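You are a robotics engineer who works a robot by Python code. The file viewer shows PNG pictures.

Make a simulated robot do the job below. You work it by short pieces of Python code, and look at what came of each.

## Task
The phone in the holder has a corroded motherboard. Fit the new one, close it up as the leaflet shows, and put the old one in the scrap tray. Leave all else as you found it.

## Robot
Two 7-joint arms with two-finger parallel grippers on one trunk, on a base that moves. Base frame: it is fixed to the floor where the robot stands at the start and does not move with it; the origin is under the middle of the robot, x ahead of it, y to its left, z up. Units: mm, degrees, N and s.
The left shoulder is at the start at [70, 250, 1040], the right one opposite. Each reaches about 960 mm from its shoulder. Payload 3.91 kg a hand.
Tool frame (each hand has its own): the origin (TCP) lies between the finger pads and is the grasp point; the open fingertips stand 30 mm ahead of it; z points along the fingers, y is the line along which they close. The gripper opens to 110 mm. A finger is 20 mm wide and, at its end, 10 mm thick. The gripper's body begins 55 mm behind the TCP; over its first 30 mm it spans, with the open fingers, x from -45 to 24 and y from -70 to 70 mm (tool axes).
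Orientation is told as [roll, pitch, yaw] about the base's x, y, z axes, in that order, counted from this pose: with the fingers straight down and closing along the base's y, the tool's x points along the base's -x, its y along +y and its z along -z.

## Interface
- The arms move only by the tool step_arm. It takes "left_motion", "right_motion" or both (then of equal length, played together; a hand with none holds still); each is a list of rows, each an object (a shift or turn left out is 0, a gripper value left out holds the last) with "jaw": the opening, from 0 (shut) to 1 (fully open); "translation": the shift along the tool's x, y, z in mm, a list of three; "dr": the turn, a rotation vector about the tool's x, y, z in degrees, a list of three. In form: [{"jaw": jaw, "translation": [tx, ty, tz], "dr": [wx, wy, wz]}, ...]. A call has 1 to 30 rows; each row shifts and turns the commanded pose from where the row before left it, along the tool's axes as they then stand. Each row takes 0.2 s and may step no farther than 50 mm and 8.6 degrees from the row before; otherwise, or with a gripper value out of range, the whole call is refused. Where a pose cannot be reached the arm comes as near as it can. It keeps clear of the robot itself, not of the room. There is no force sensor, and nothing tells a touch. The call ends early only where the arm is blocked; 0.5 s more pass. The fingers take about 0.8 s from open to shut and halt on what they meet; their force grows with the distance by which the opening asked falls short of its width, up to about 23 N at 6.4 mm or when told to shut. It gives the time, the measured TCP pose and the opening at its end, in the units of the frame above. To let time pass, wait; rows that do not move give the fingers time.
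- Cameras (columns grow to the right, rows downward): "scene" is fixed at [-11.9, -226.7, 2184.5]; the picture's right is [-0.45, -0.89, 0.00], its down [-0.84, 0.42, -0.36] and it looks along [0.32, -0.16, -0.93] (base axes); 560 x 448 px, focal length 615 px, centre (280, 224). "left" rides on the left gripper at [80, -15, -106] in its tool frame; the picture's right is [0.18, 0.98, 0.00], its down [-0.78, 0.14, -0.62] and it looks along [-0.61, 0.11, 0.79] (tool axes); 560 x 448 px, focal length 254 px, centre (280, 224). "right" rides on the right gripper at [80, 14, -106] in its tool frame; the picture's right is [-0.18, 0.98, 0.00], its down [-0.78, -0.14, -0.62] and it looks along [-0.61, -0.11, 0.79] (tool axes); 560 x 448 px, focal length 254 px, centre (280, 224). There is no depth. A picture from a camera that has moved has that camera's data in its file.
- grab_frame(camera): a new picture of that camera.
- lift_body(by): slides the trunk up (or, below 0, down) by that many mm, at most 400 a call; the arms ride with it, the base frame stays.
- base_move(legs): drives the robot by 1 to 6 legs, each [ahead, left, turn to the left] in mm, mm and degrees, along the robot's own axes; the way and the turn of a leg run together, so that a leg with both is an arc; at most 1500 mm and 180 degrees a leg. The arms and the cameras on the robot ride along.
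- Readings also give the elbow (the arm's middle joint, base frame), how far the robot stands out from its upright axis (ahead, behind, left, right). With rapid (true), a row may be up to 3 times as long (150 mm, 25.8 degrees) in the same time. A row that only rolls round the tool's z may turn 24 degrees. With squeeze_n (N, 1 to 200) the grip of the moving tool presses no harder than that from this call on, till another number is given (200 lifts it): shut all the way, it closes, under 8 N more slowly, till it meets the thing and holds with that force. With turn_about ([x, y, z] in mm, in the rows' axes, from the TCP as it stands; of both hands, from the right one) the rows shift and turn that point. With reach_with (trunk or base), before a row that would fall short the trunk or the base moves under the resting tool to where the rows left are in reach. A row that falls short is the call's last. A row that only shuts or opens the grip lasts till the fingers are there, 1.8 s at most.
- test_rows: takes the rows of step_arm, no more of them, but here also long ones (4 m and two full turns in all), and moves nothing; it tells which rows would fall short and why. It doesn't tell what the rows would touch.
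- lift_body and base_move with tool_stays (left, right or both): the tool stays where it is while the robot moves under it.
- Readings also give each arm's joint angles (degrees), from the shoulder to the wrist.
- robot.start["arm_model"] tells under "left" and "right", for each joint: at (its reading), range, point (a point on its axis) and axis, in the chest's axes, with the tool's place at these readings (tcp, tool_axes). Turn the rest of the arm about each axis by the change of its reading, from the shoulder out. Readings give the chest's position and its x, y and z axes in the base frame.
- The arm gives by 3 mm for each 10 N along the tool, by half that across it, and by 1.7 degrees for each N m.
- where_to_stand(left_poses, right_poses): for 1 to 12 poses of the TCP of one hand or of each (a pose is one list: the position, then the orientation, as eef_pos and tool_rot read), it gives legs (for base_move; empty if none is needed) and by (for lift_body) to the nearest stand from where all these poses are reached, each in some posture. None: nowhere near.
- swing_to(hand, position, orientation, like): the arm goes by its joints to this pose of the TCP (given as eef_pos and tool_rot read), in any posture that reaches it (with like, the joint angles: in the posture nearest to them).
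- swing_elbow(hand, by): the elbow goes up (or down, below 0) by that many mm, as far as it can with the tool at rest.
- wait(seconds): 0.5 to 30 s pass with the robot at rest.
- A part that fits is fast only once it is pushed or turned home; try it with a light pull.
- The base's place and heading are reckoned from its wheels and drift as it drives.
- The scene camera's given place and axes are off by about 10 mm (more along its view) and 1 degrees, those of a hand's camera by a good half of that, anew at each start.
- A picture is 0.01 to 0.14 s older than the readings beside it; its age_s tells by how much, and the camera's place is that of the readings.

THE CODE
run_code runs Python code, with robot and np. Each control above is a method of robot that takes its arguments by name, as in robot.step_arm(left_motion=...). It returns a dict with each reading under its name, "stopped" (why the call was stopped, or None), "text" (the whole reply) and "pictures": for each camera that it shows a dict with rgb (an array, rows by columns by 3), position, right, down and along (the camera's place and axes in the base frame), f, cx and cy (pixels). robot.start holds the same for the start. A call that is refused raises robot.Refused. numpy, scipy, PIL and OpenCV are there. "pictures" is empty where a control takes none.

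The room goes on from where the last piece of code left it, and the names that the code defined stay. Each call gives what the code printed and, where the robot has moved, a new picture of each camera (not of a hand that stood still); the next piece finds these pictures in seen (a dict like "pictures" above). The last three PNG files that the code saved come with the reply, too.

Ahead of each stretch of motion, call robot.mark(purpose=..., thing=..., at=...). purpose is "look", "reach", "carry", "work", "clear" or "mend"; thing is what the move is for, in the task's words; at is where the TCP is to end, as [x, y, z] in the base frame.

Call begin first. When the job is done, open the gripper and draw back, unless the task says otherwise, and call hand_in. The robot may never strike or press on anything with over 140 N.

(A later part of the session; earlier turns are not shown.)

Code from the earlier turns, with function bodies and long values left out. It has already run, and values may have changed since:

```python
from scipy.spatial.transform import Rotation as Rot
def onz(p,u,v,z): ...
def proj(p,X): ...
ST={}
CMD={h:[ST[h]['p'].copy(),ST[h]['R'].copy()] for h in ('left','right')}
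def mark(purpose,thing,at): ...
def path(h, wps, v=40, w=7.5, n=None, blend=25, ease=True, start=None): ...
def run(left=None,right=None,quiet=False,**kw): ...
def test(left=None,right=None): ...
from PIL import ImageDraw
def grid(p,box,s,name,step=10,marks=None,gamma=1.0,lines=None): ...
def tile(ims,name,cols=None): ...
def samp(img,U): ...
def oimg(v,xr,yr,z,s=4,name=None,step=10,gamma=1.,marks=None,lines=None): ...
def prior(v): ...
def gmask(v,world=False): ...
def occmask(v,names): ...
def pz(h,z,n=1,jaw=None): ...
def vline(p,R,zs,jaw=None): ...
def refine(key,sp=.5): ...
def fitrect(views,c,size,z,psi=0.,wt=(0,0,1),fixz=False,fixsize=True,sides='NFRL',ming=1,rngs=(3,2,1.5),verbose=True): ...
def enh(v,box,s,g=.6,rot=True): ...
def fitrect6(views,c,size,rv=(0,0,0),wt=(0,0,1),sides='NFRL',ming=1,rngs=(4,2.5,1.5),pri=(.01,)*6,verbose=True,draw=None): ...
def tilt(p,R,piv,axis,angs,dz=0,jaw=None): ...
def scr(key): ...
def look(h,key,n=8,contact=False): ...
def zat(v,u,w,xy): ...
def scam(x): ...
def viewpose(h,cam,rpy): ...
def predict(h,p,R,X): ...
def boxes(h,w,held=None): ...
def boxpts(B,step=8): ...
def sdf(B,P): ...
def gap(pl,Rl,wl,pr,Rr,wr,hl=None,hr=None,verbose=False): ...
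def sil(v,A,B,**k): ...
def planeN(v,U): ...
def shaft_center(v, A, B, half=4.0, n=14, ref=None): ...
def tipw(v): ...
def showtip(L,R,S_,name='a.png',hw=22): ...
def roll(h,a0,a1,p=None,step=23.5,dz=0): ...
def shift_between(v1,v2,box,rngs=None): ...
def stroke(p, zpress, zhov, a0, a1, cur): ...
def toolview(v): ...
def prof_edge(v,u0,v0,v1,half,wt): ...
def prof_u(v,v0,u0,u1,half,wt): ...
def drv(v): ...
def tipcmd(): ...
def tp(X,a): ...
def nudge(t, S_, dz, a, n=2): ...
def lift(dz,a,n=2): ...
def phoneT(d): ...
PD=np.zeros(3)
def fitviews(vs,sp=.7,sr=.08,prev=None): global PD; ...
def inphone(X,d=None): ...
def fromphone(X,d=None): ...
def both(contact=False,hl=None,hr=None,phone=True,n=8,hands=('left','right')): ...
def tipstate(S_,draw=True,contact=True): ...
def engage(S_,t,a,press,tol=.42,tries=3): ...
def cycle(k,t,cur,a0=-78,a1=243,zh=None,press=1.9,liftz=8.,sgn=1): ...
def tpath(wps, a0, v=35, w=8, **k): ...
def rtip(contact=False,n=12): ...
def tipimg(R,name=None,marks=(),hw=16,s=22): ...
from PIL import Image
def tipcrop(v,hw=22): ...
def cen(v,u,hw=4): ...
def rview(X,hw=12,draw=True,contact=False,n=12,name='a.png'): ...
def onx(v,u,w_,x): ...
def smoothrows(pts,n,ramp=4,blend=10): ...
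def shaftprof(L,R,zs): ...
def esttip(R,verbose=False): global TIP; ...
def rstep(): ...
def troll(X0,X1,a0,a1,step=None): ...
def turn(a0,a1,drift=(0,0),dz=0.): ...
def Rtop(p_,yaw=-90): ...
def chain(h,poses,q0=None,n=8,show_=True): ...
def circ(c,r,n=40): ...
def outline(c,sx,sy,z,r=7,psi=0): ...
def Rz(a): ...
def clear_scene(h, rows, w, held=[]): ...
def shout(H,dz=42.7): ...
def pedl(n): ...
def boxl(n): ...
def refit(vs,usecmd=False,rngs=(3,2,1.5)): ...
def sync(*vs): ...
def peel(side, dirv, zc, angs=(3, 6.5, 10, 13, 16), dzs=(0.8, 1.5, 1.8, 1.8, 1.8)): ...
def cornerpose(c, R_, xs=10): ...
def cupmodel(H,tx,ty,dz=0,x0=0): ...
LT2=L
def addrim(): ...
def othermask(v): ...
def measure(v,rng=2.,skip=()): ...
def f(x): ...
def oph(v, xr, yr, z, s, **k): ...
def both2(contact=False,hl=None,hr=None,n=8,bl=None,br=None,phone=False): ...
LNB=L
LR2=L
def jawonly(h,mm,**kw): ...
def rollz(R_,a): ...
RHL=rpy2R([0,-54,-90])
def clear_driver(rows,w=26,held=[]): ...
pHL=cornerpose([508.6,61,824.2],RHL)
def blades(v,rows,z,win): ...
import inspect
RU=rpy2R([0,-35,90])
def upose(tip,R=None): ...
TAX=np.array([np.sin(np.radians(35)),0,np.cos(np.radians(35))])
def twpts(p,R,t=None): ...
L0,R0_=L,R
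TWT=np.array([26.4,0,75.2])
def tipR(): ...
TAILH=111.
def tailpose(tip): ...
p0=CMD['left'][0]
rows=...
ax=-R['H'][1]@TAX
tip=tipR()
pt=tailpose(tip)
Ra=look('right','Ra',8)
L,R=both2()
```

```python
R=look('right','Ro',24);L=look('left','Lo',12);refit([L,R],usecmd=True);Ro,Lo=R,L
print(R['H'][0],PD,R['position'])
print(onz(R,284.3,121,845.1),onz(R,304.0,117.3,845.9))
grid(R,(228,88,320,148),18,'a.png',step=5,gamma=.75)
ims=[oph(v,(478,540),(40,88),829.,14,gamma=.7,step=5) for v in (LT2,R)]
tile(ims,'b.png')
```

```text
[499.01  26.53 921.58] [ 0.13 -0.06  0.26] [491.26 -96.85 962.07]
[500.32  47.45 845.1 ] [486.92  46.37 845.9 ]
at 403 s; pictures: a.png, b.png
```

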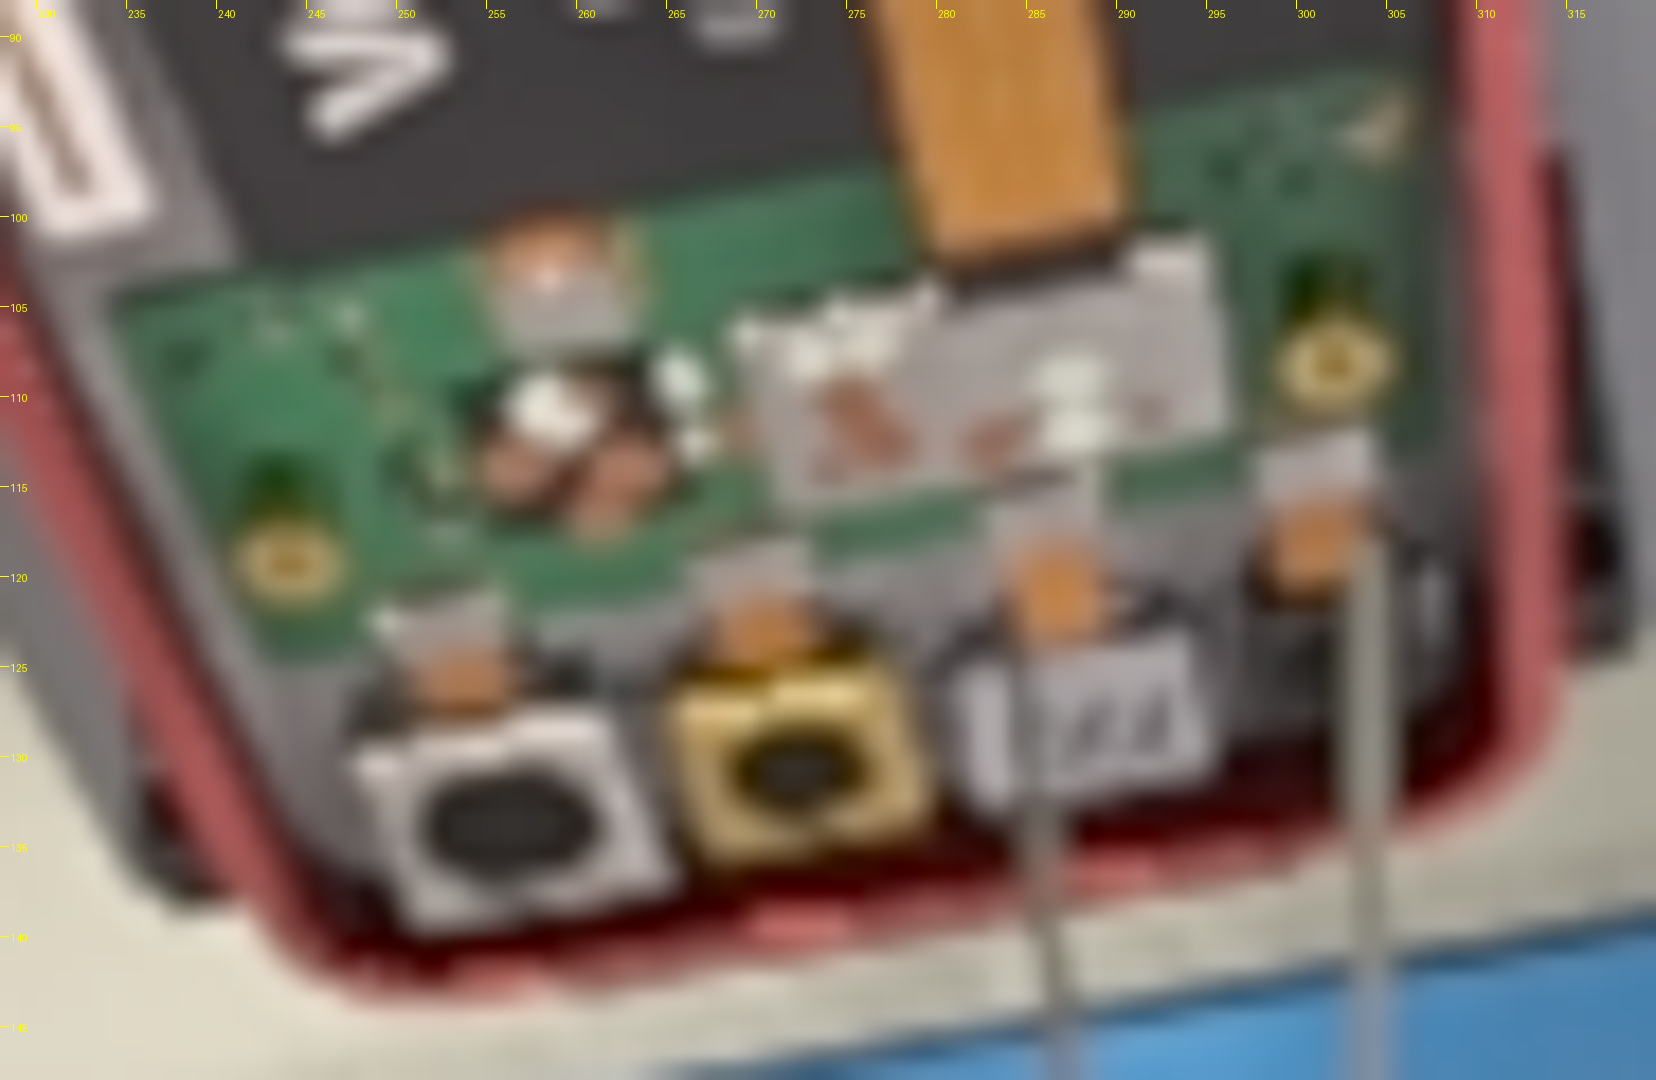

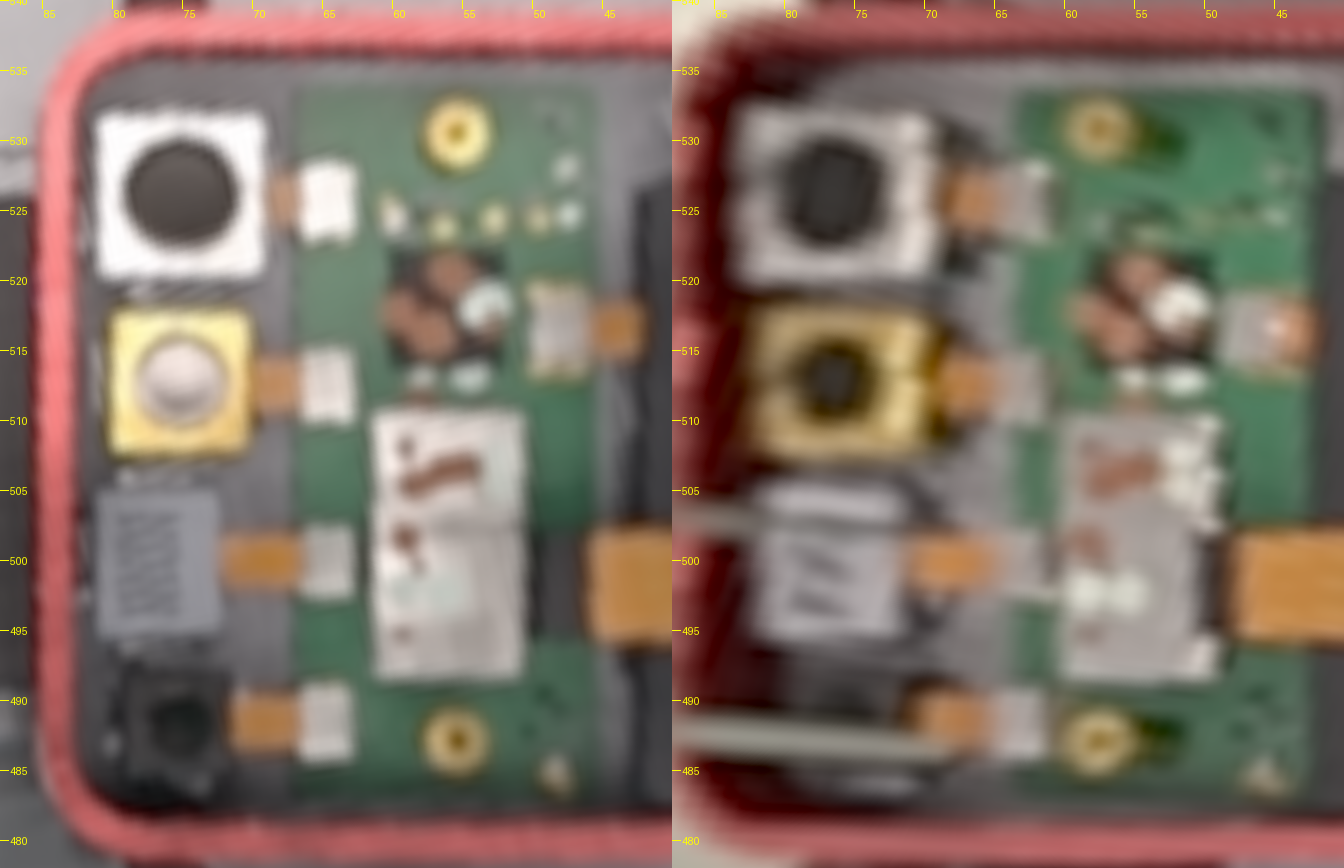

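```python
print(LNB['position'])
oimg(LNB,(495,560),(222,268),804.,16,name='a.png',gamma=.75,step=5)
ims=[oph(v,(478,540),(-50,-5),829.,12,gamma=.7,step=5) for v in (LR2,Lo)]
print(LR2['position'])
tile(ims,'b.png')
```

```text
[493.65 248.87 960.22]
[487.52  92.17 972.54]
at 403 s; pictures: a.png, b.png
```

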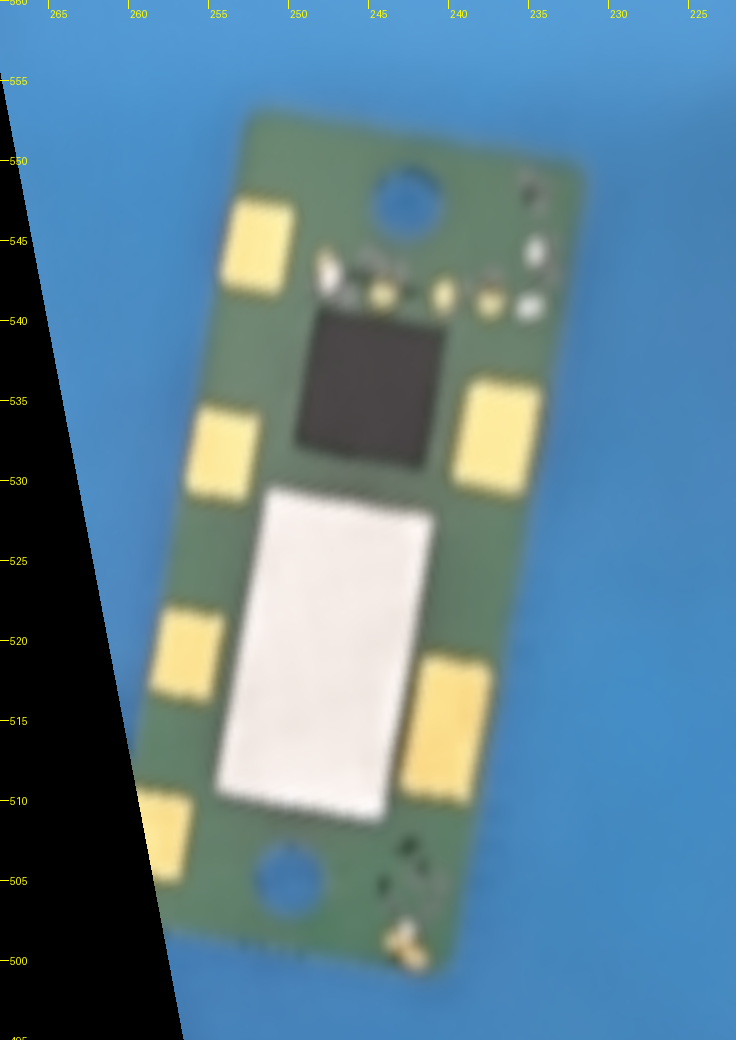

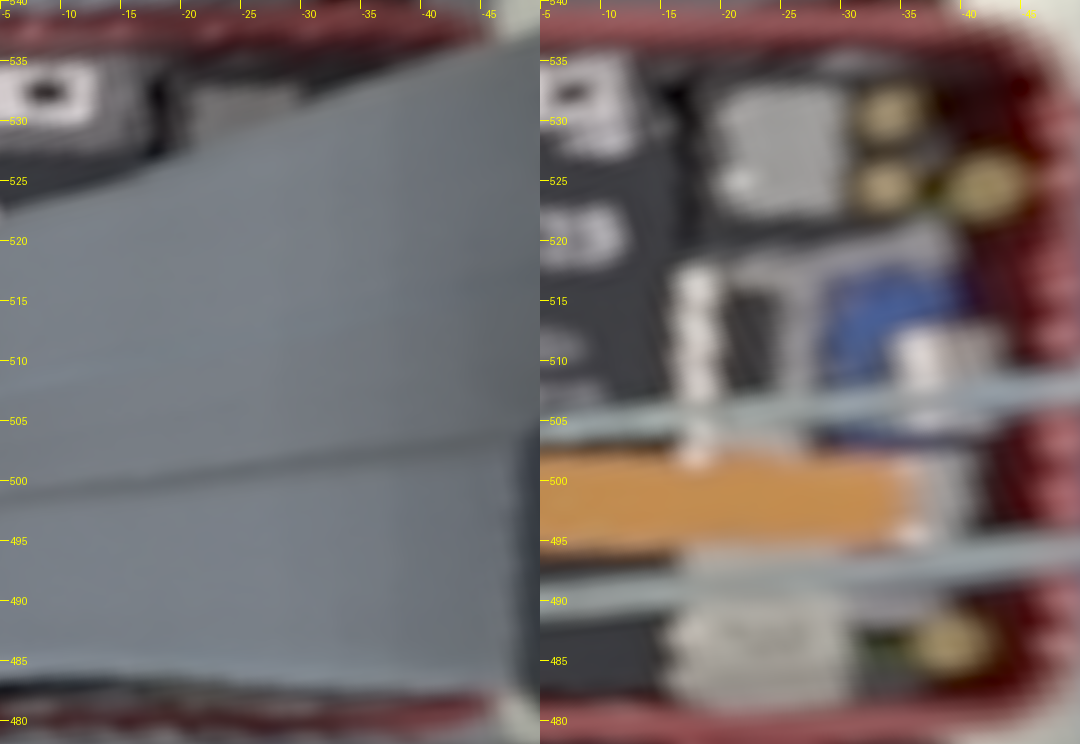

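```python
sync(Lo,Ro)
def Ry(a): return Rot.from_euler('y',a,degrees=True).as_matrix()
TL=(np.array([499.7,48.2,845.1])-Lo['H'][0])@Lo['H'][1]      # inner face of the fixed tip, in the left tool
print(TL, CMD['left'][0]+RHL@TL)
TL=(np.array([499.7,48.2,845.1])-CMD['left'][0])@RHL
def RLt(th): return Ry(-th)@RHL
def lpose(tipf,th): return np.asarray(tipf,float)-RLt(th)@TL
def tipL(): return CMD['left'][0]+CMD['left'][1]@TL
def duo(wl,wr,v=30,w=6,n=None,blend=12):
    a=path('left',wl,v=v,w=w,n=n,blend=blend);b=path('right',wr,v=v,w=w,n=n,blend=blend);n=max(len(a),len(b))
    return path('left',wl,v=v,w=w,n=n,blend=blend),path('right',wr,v=v,w=w,n=n,blend=blend)
c=fromphone([498.4,47.9,829]);print(c)
z=831.5
a,b=duo([(lpose([c[0]+4.7,c[1],z],2.2),RLt(2.2))],[(upose([c[0],c[1],z]),RU)],n=3)
mark('reach','ribbon plug, with the tweezers',b[-1][0])
run(left=a,right=b)
L,R=both2()
def twview(R,pts,name='a.png',hw=24,s=18,gamma=.75,lines=None):
    U=proj(R,np.array(pts));c_=U.mean(0).round().astype(int)
    box=(c_[0]-hw,c_[1]-int(hw*.8),c_[0]+hw,c_[1]+int(hw*1.2))
    tile([grid(R,box,s,None,step=5,gamma=gamma),grid(R,box,s,None,step=5,gamma=gamma,marks=U,lines=[proj(R,np.array(l)) for l in (lines or [])])],name)
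t=L['H'][0]+L['H'][1]@TL;print(t)
def prect(x0,x1,y0,y1,z): return fromphone(np.array([[x0,y0,z],[x1,y0,z],[x1,y1,z],[x0,y1,z],[x0,y0,z]]))
twview(R,[t+[.6,-.75,0],t+[-12.8,-.75,.3]],lines=[prect(494.4,502.3,46,50.3,829)])
```

```text
[100.15   0.45  95.44] [499.77  48.05 845.12]
[498.4  47.8 829. ]
left p [496.86  65.14 969.  ] rpy [  3.7 -54.1 -93. ] w 1.2 err [-0.59 -0.86  0.48] [-0.16  0.03 -0.01] q [ 59.  49. -70. 118.  97. -47. -36.] e [ 311.  542. 1055.]
right p [497.38  26.86 910.3 ] rpy [  0. -35.  90.] w 14.2 err [-1.02  0.57  2.06] [ 0. -0.  0.] q [  86.   31. -105.  111.   87.  -41.  -11.] e [ 425. -436. 1159.]
chest [   5.47    5.   1190.7 ] t 404.5
L [496.58  65.9  968.91] [  3.65 -54.12 -93.  ] 8 R [497.94  26.18 908.98] [ -0.05 -35.09  89.93] 14 PD [0.08 0.87 0.32] ['roxN', 'roxF', 'royR', 'roxN', 'roxF', 'royL']
[502.07  47.27 831.94]
at 404 s; pictures: scene, right, left, a.png
```

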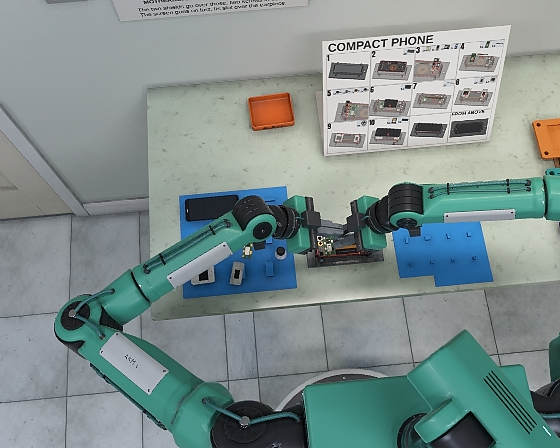

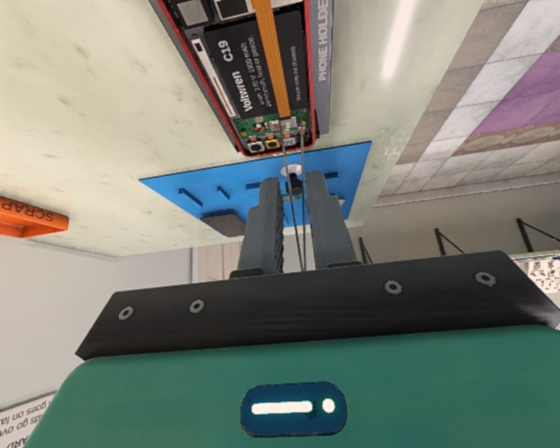

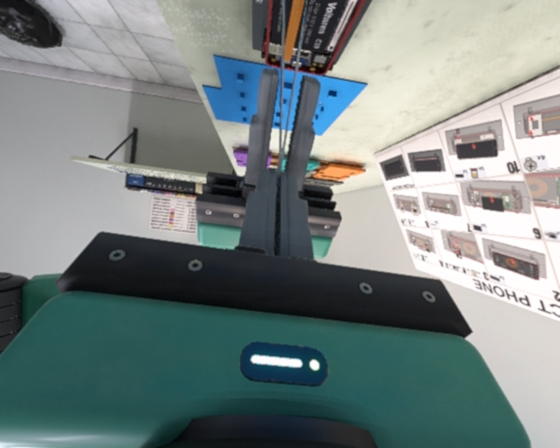

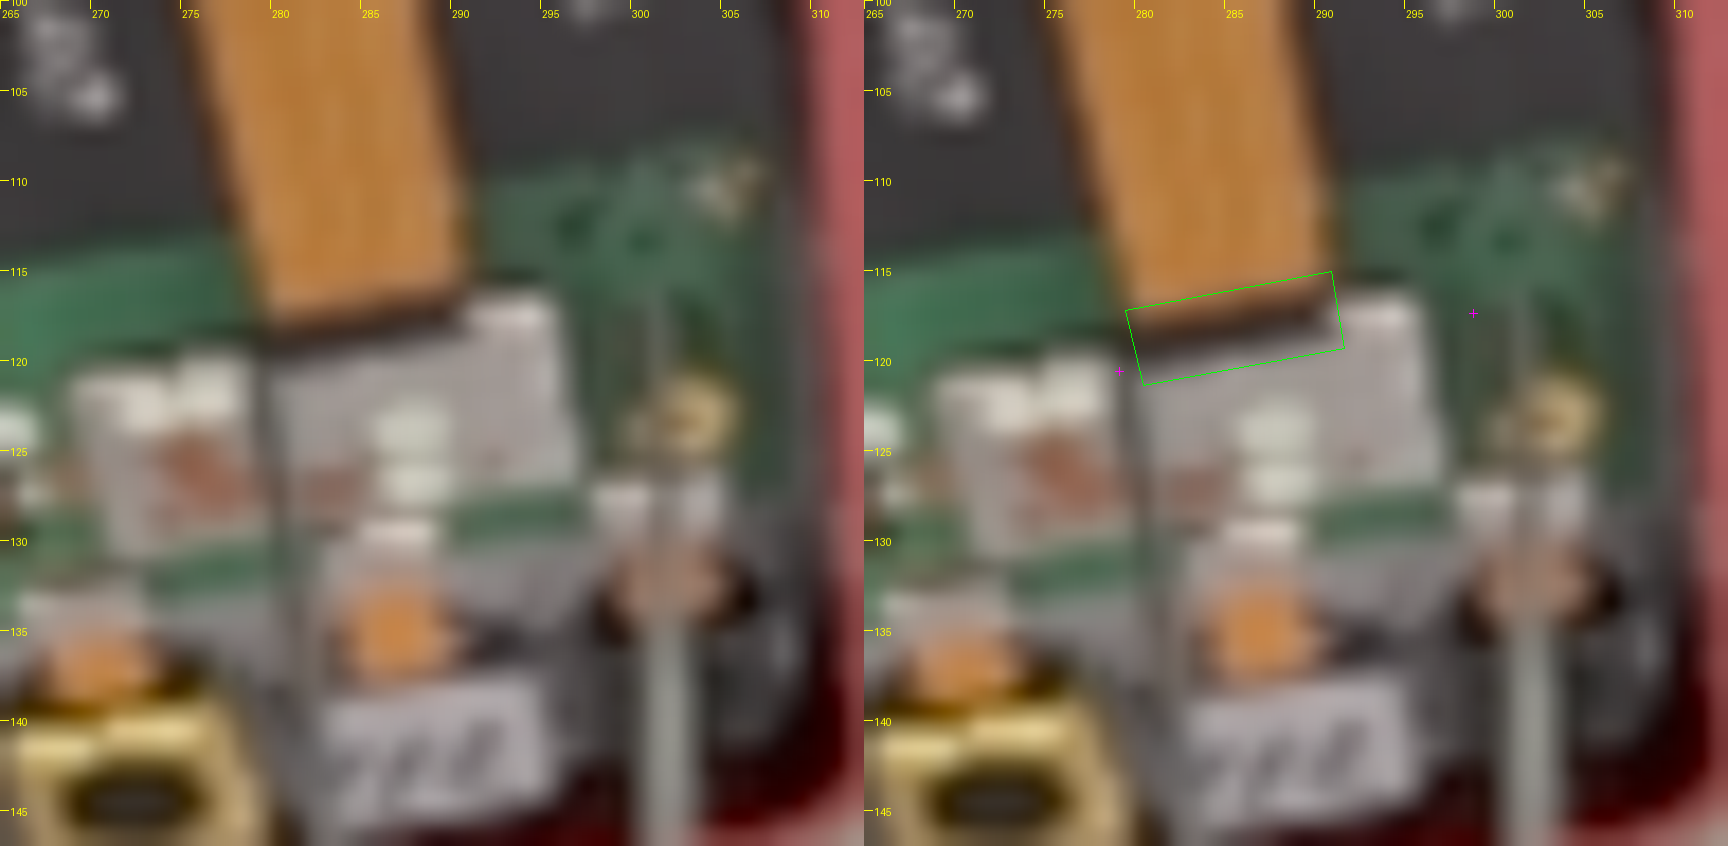

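```python
src=inspect.getsource(fitviews).replace("x[:3]/[.4,.4,.3]","(x[:3]-PDP[0])/PDP[1]")
PDP=[np.array([.1,.05,.25]),np.array([.15,.12,.1])]
exec(src,globals());FITSRC=src
refit([L,R],usecmd=True);print(L['H'][0],R['H'][0],PD)
sync(L,R)
t=L['H'][0]+L['H'][1]@TL;print(t,tipL())
TL=(t-CMD['left'][0])@CMD['left'][1]
c=fromphone([498.4,47.9,829]);z=827.4
a=[(lpose([c[0]+4.7,c[1],zz],2.2),RLt(2.2),None) for zz in (831.3,829.3,z)]
b=[(upose([c[0],c[1],zz]),RU,None) for zz in (831.3,829.3,z)]
run(left=a,right=b,quiet=True)
L,R=both2()
t=L['H'][0]+L['H'][1]@TL;print(t)
twview(R,[t+[.6,-.75,0],t+[-14.1,-.75,.3]],lines=[prect(494.4,502.3,46,50.3,829)])
```

```text
[496.56  65.55 969.05] [497.95  26.22 908.99] [0.09 0.17 0.3 ]
[502.06  47.   832.07] [502.2   47.35 832.03]
L [497.82  66.15 964.43] [  3.67 -54.11 -93.03] 8 R [498.34  25.84 904.2 ] [ -0.1  -35.12  89.95] 13 PD [0.05 0.19 0.26] ['roxN', 'roxF', 'royR', 'roxN', 'roxF', 'royL']
[503.19  47.19 827.5 ]
at 406 s; pictures: scene, right, left, a.png
```

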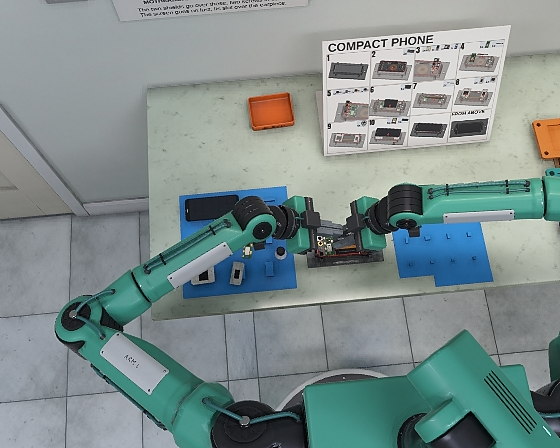

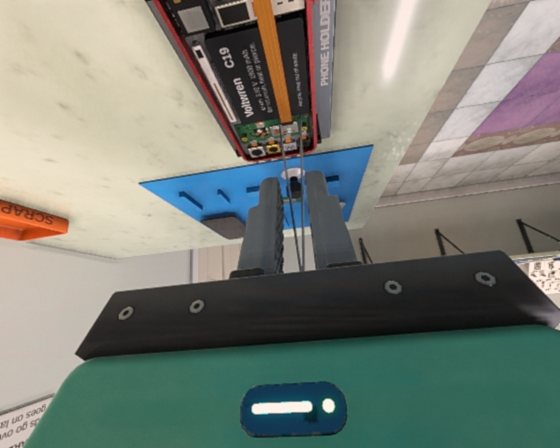

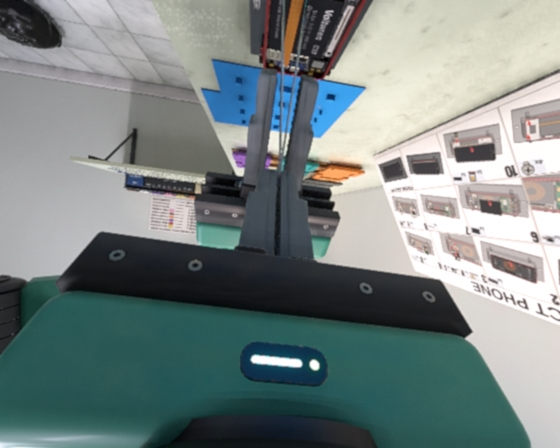

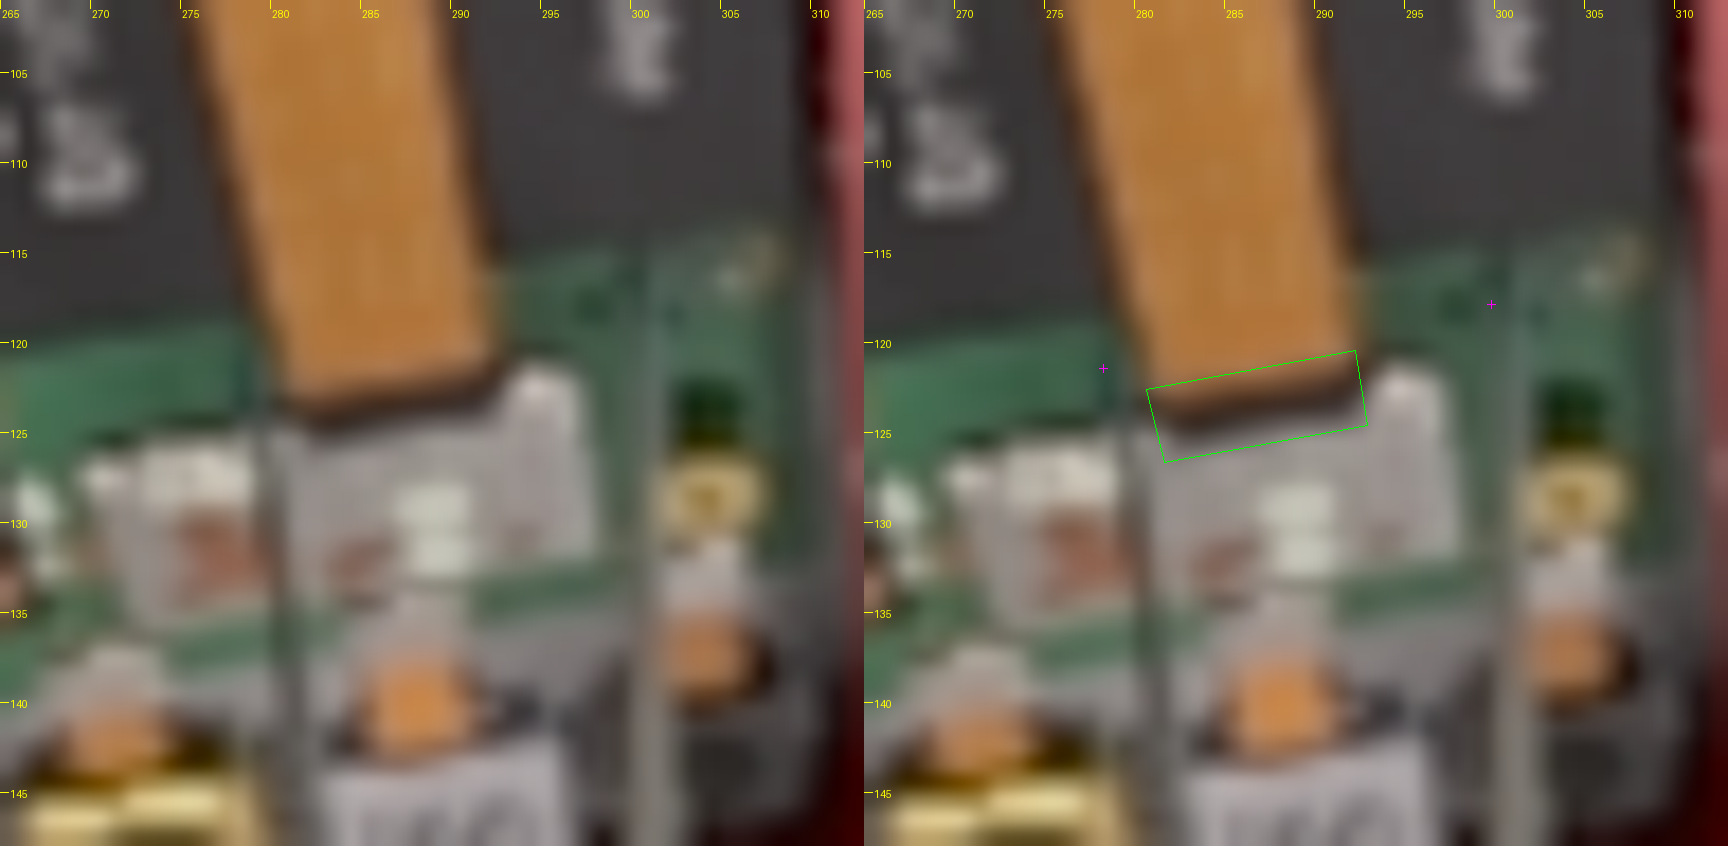

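```python
def warp(vref,v,box,z,s=8):
    # picture vref seen as v would see it, by the plane z
    us=box[0]+(np.arange((box[2]-box[0])*s)+.5)/s;vs_=box[1]+(np.arange((box[3]-box[1])*s)+.5)/s
    UU,VV=np.meshgrid(us,vs_)
    d=v['along']+((UU-v['cx'])/v['f'])[...,None]*v['right']+((VV-v['cy'])/v['f'])[...,None]*v['down']
    X=v['position']+d*((z-v['position'][2])/d[...,2])[...,None]
    return samp(vref['rgbf'],proj(vref,X)),samp(v['rgbf'],np.stack([UU,VV],-1))
def diffview(vref,v,box,z,s=16,name='a.png',marks=None,g=3):
    a,b=warp(vref,v,box,z,s);a=a*b.mean((0,1))/a.mean((0,1))
    ims=[]
    for o in (b,128+g*(b-a)):
        im=Image.fromarray(np.clip(o,0,255).astype(np.uint8));d=ImageDraw.Draw(im)
        for x in range(-(-box[0]//5)*5,box[2],5): d.line([((x-box[0])*s,0),((x-box[0])*s,8)],fill=(255,255,0));d.text(((x-box[0])*s+2,8),str(x),fill=(255,255,0))
        for y in range(-(-box[1]//5)*5,box[3],5): d.line([(0,(y-box[1])*s),(8,(y-box[1])*s)],fill=(255,255,0));d.text((10,(y-box[1])*s-4),str(y),fill=(255,255,0))
        for u,w_ in (marks if marks is not None else []):
            X,Y=(u-box[0])*s,(w_-box[1])*s;d.line([(X-5,Y),(X+5,Y)],fill=(255,0,255));d.line([(X,Y-5),(X,Y+5)],fill=(255,0,255))
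        ims.append(im)
    tile(ims,name)
R=look('right','Rx',24);refit([R],usecmd=True);print(R['H'][0])
diffview(Ro,R,(268,105,312,140),826.6,18,marks=proj(R,np.array([t+[.6,-.75,0],t+[-14.1,-.75,.3]])))
```

```text
[498.42  25.75 904.28]
at 406 s; pictures: a.png
```

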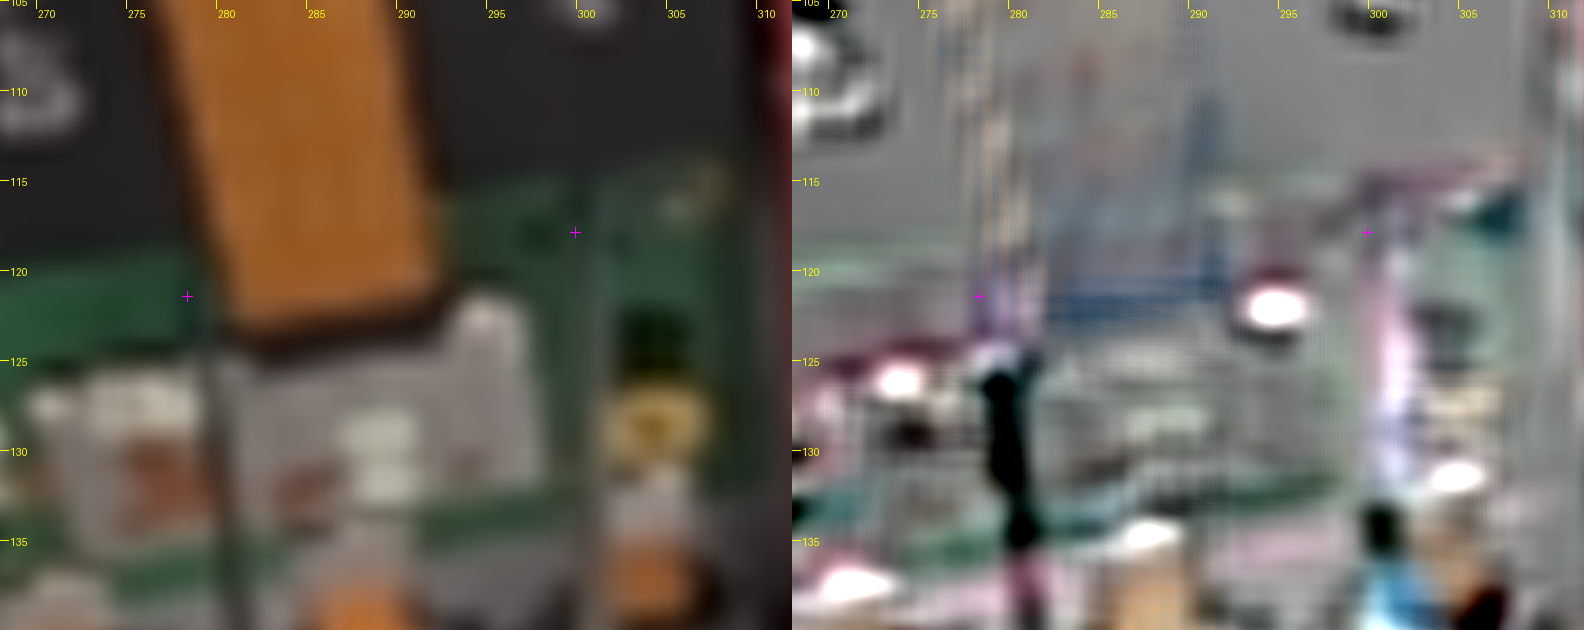

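```python
sync(L,R);print(tipL(),tipR())
dl=np.array([-.15,48.15-tipL()[1],826.65-tipL()[2]])
pr=upose([498.45,48.15,826.65])
mark('work','pinch the ribbon plug with the tweezers',pr)
run(left=[(CMD['left'][0]+dl,CMD['left'][1],None)],right=[(pr,RU,None)],quiet=True)
jawonly('right',0)
L,R=both2(contact='both')
t=R['H'][0]+R['H'][1]@TWT;print(t,L['H'][0]+L['H'][1]@TL)
twview(R,[t+[4.5,-.75,0],t+[-4.5,-.75,0]],lines=[prect(494.4,502.3,46,50.3,827.9)])
```

```text
[503.32  47.59 827.45] [498.42  47.26 827.54]
right jaw 0 w 4.9 dt 0.6
L [498.01  67.1  963.38] [  3.58 -54.15 -92.92] 6 R [498.4   26.59 902.67] [ -0.06 -35.06  89.91] 11 PD [0.05 0.16 0.22] ['roxN', 'roxF', 'roxN', 'roxF', 'royL']
[498.51  48.17 825.95] [503.24  48.05 826.46]
at 407 s; pictures: scene, right, a.png
```

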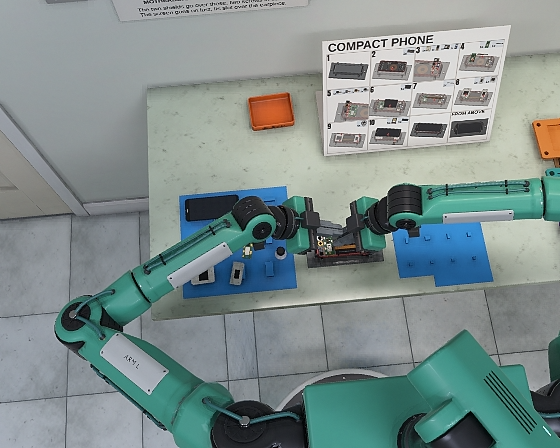

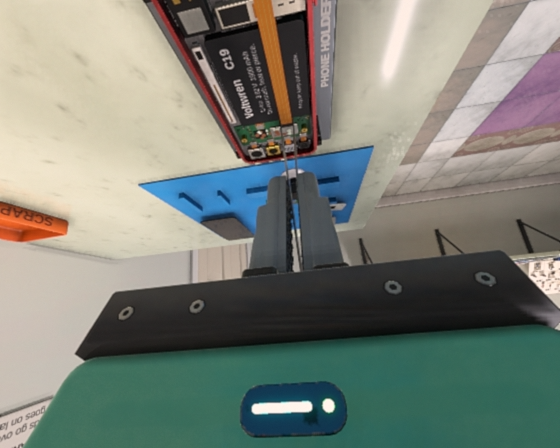

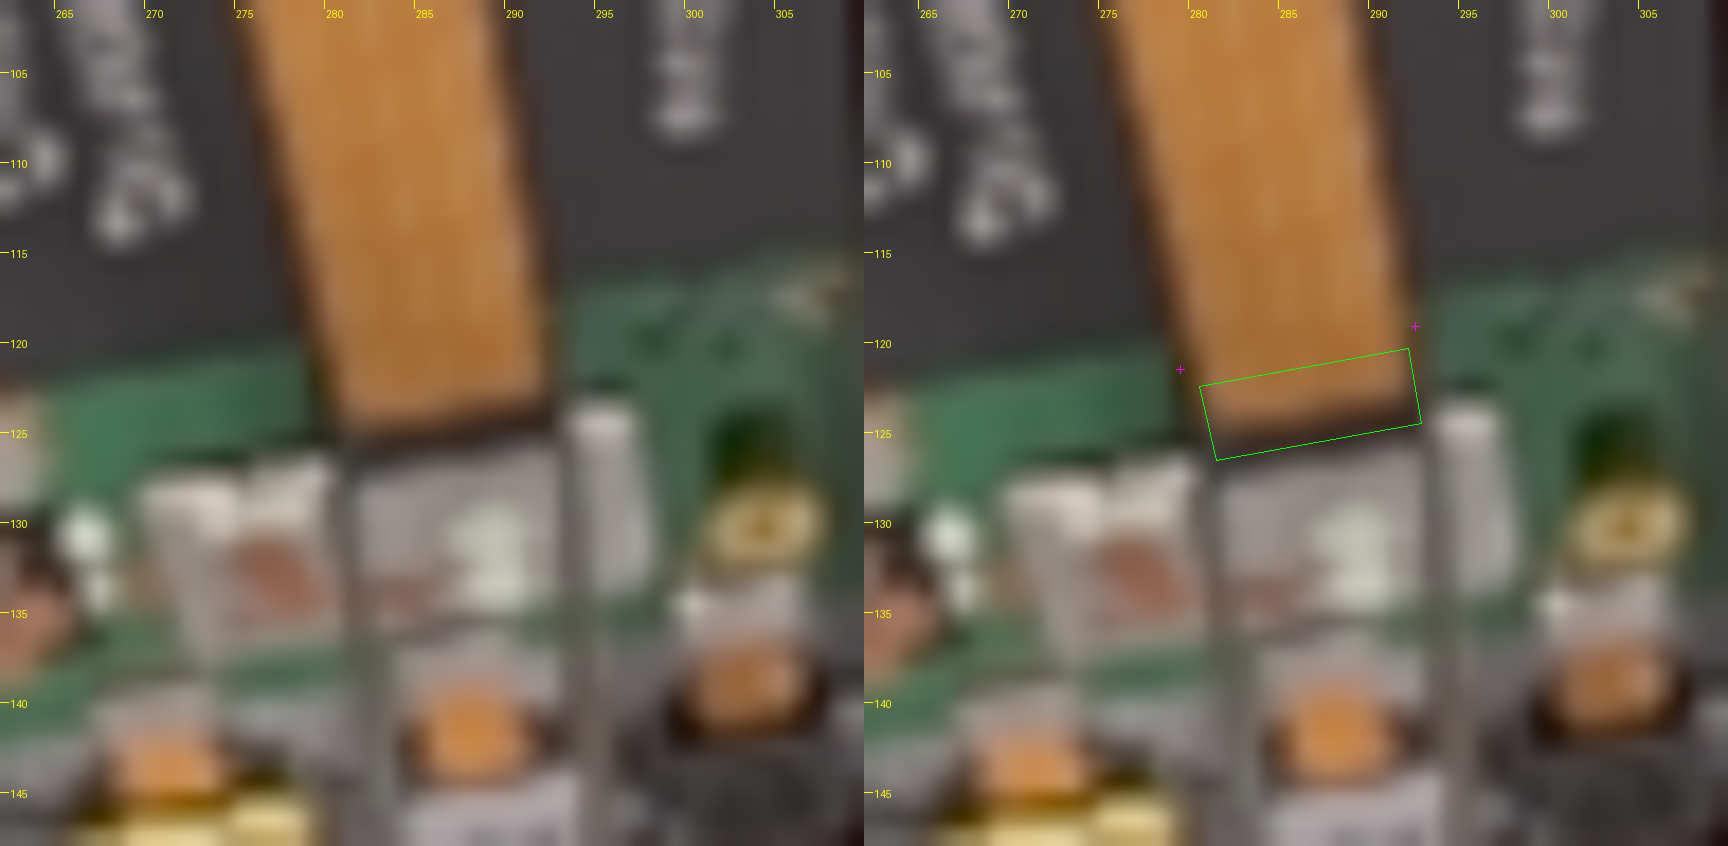

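```python
print(pHL)
TWT=(np.array([498.45,48.1,826.46])-R['H'][0])@R['H'][1];print(TWT)
def rows_to_phone(press=.8):
    p0,Rl=CMD['left'];pe=np.array([508.55,79.4,849.9-press])
    yb=max(p0[1]+16,84)
    rows=[(p0.copy(),Rl,30),(p0+[0,3,0],Rl,50)]+path('left',[(np.array([(2*p0[0]+pe[0])/3,yb,p0[2]-40]),RHL,72),(np.array([pe[0],(yb+79.4)/2,pe[2]+32]),RHL,72),(pe,RHL,72)],v=28,blend=14,start=(p0+[0,3,0],Rl))
    return rows
rows=rows_to_phone()
print([(round(gap(p,R_,j,*CMD['right'],5)),j) for p,R_,j in rows])
mark('reach','phone, to hold it down',rows[-1][0])
run(left=rows)
L,R=both2(contact='right')
Image.fromarray(L['rgb']).crop((190,130,370,260)).resize((1080,780),Image.BICUBIC).save('a.png')
```

```text
[508.6   79.39 849.92]
[26.17  0.05 74.74]
[(18, 30), (20, 50), (29, 72), (22, 72), (17, 72), (16, 72), (29, 72), (37, 72)]
left p [508.65  77.94 849.1 ] rpy [  0.1 -53.8 -90.3] w 72.3 err [ 0.1  -1.46  0.  ] [ 0.2  -0.06 -0.22] q [ 49.  47. -73. 107.  99. -43. -52.] e [ 293.  533. 1007.]
chest [   5.41    4.87 1190.8 ] t 409.1
L [508.49  77.29 848.5 ] [  0.12 -53.82 -90.24] 4 R [498.5   26.65 902.81] [ -0.05 -35.02  89.92] 9 PD [0.15 0.15 0.22] ['roxN', 'roxN', 'roxF', 'royL']
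at 409 s; pictures: scene, left, a.png
```

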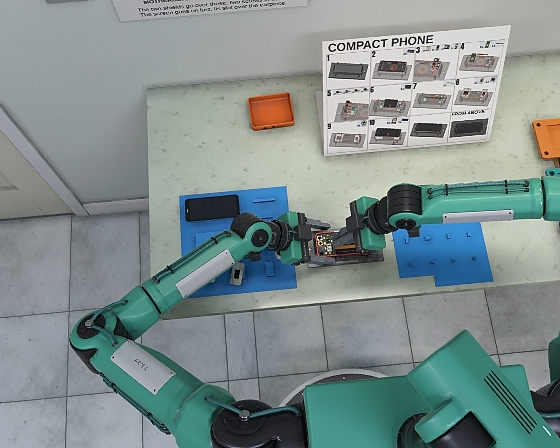

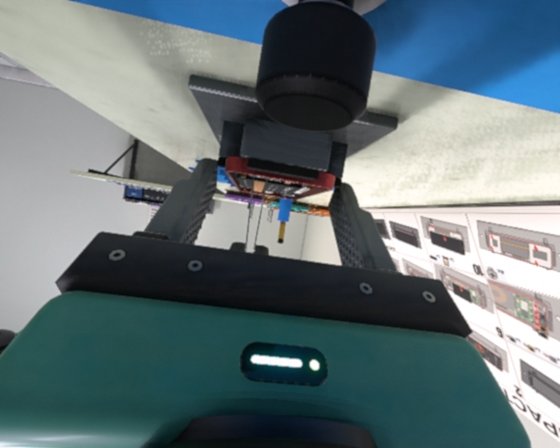

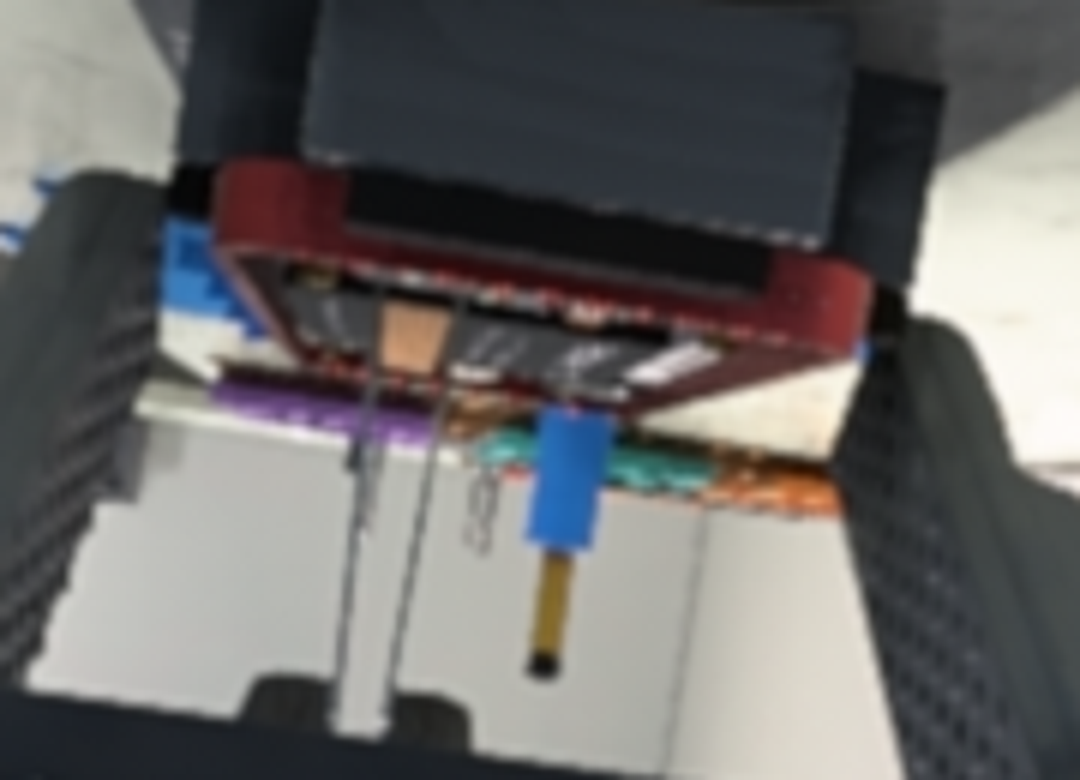

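```python
sync(L)
jawonly('left',0)
pl=CMD['left'][0].copy();pr=CMD['right'][0].copy()
mark('work','unplug the ribbon',pr+[0,0,4])
run(left=[(pl+[0,0,-.6],RHL,None),(pl+[0,0,-1.],RHL,None),(pl+[0,0,-1.],RHL,None),(pl+[0,0,-1.],RHL,None)],right=[(pr+[0,0,d],RU,None) for d in (.5,1.5,2.7,4)])
L,R=both2(contact='both')
tile([Image.fromarray(L['rgb']).crop((210,140,350,240)).resize((980,700),Image.BICUBIC),Image.fromarray(R['rgb']).crop((210,0,350,170)).resize((700,850),Image.BICUBIC)],'a.png')
```

```text
left jaw 0 w 58.6 dt 0.9
left p [508.56  78.44 849.1 ] rpy [  0.1 -53.9 -90.2] w 58.6 err [0.07 1.15 1.6 ] [ 0.1  -0.06 -0.12] q [ 49.  47. -72. 107.  99. -43. -52.] e [ 293.  533. 1007.]
right p [498.13  27.68 907.3 ] rpy [ -0.1 -35.1  89.9] w 4.9 err [-0.32  1.04 -0.09] [ 0.1  -0.08 -0.16] q [  86.   31. -105.  111.   87.  -41.  -11.] e [ 425. -431. 1160.]
chest [   5.13    4.77 1190.8 ] t 411.0
L [508.41  77.82 848.69] [  0.11 -53.88 -90.23] 3 R [498.18  25.92 906.5 ] [ -0.1  -35.07  89.95] 9 PD [0.13 0.14 0.24] ['roxN', 'roxF', 'royL']
at 411 s; pictures: scene, right, left, a.png
```

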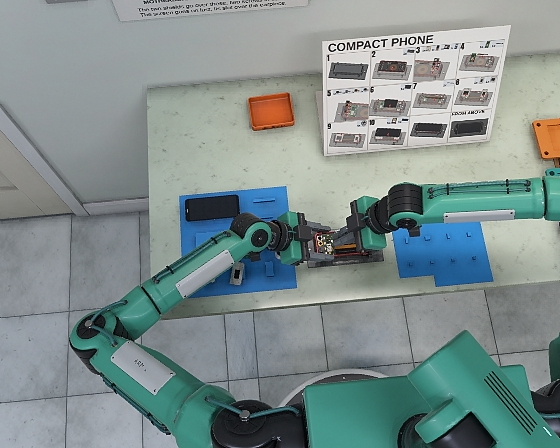

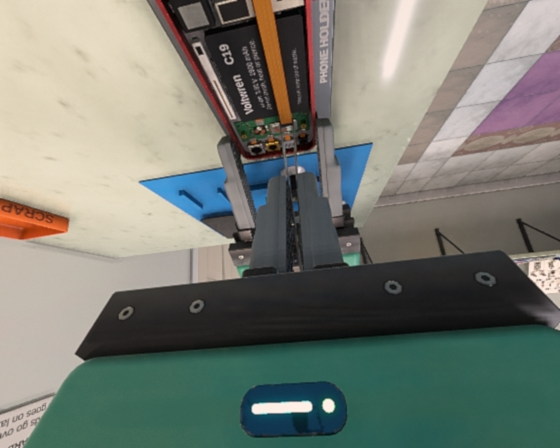

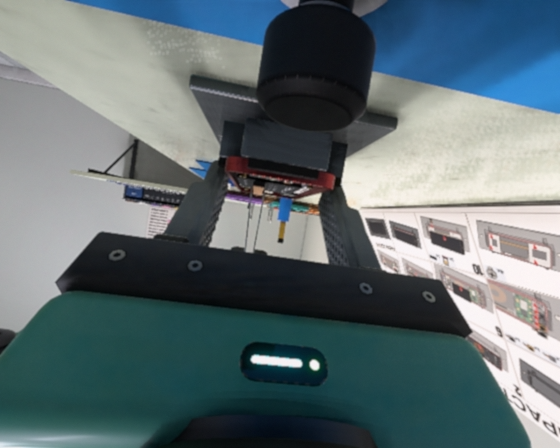

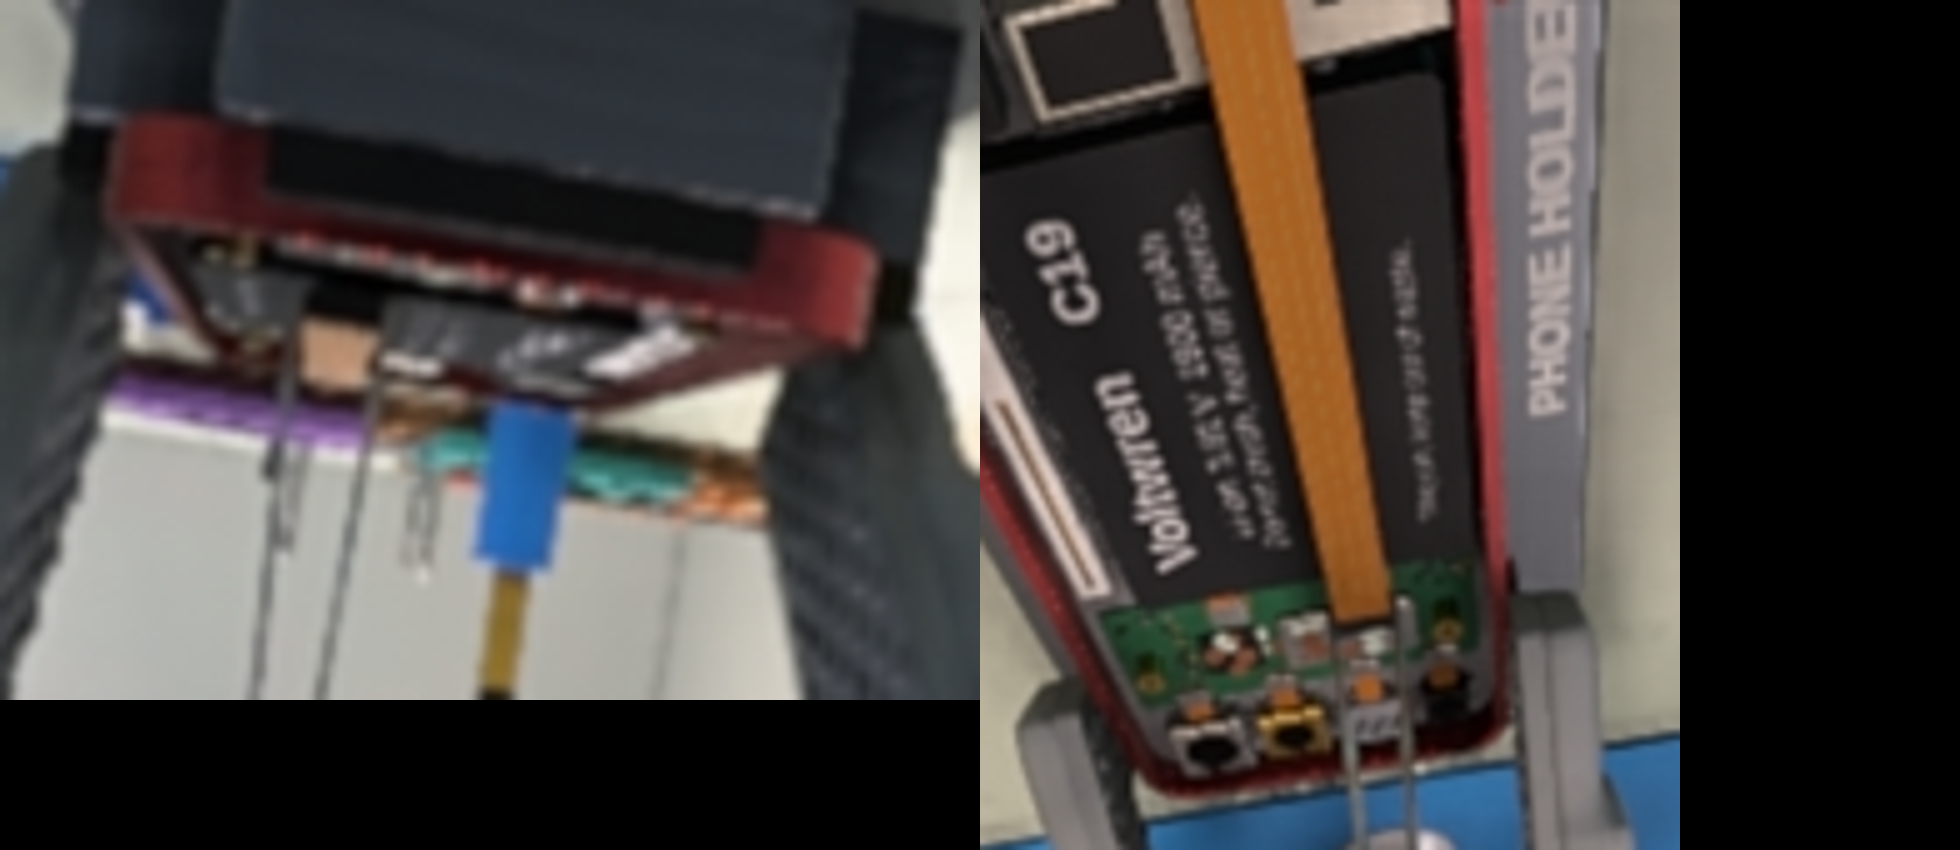

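```python
for n in ('Paer','Prib','Pmb','Psh2','Pscr','Phou'): print(n,np.round(pedl(n).min(0),1),np.round(pedl(n).max(0),1))
oimg(Ro,(410,690),(130,300),803,4,name='a.png',step=20)
```

```text
Paer [596.3 181.5 810.7] [600.4 212.  810.7]
Prib [639.9 173.6 810.7] [646.9 223.6 810.7]
Pmb [531.4 187.1 810.7] [565.5 201.6 810.7]
Psh2 [450.9 190.8 810.7] [486.2 207.9 810.7]
Pscr [533.8 280.8 810.7] [572.9 367.7 810.7]
Phou [613.7 280.8 810.7] [653.9 367.8 810.7]
at 411 s; pictures: a.png
```

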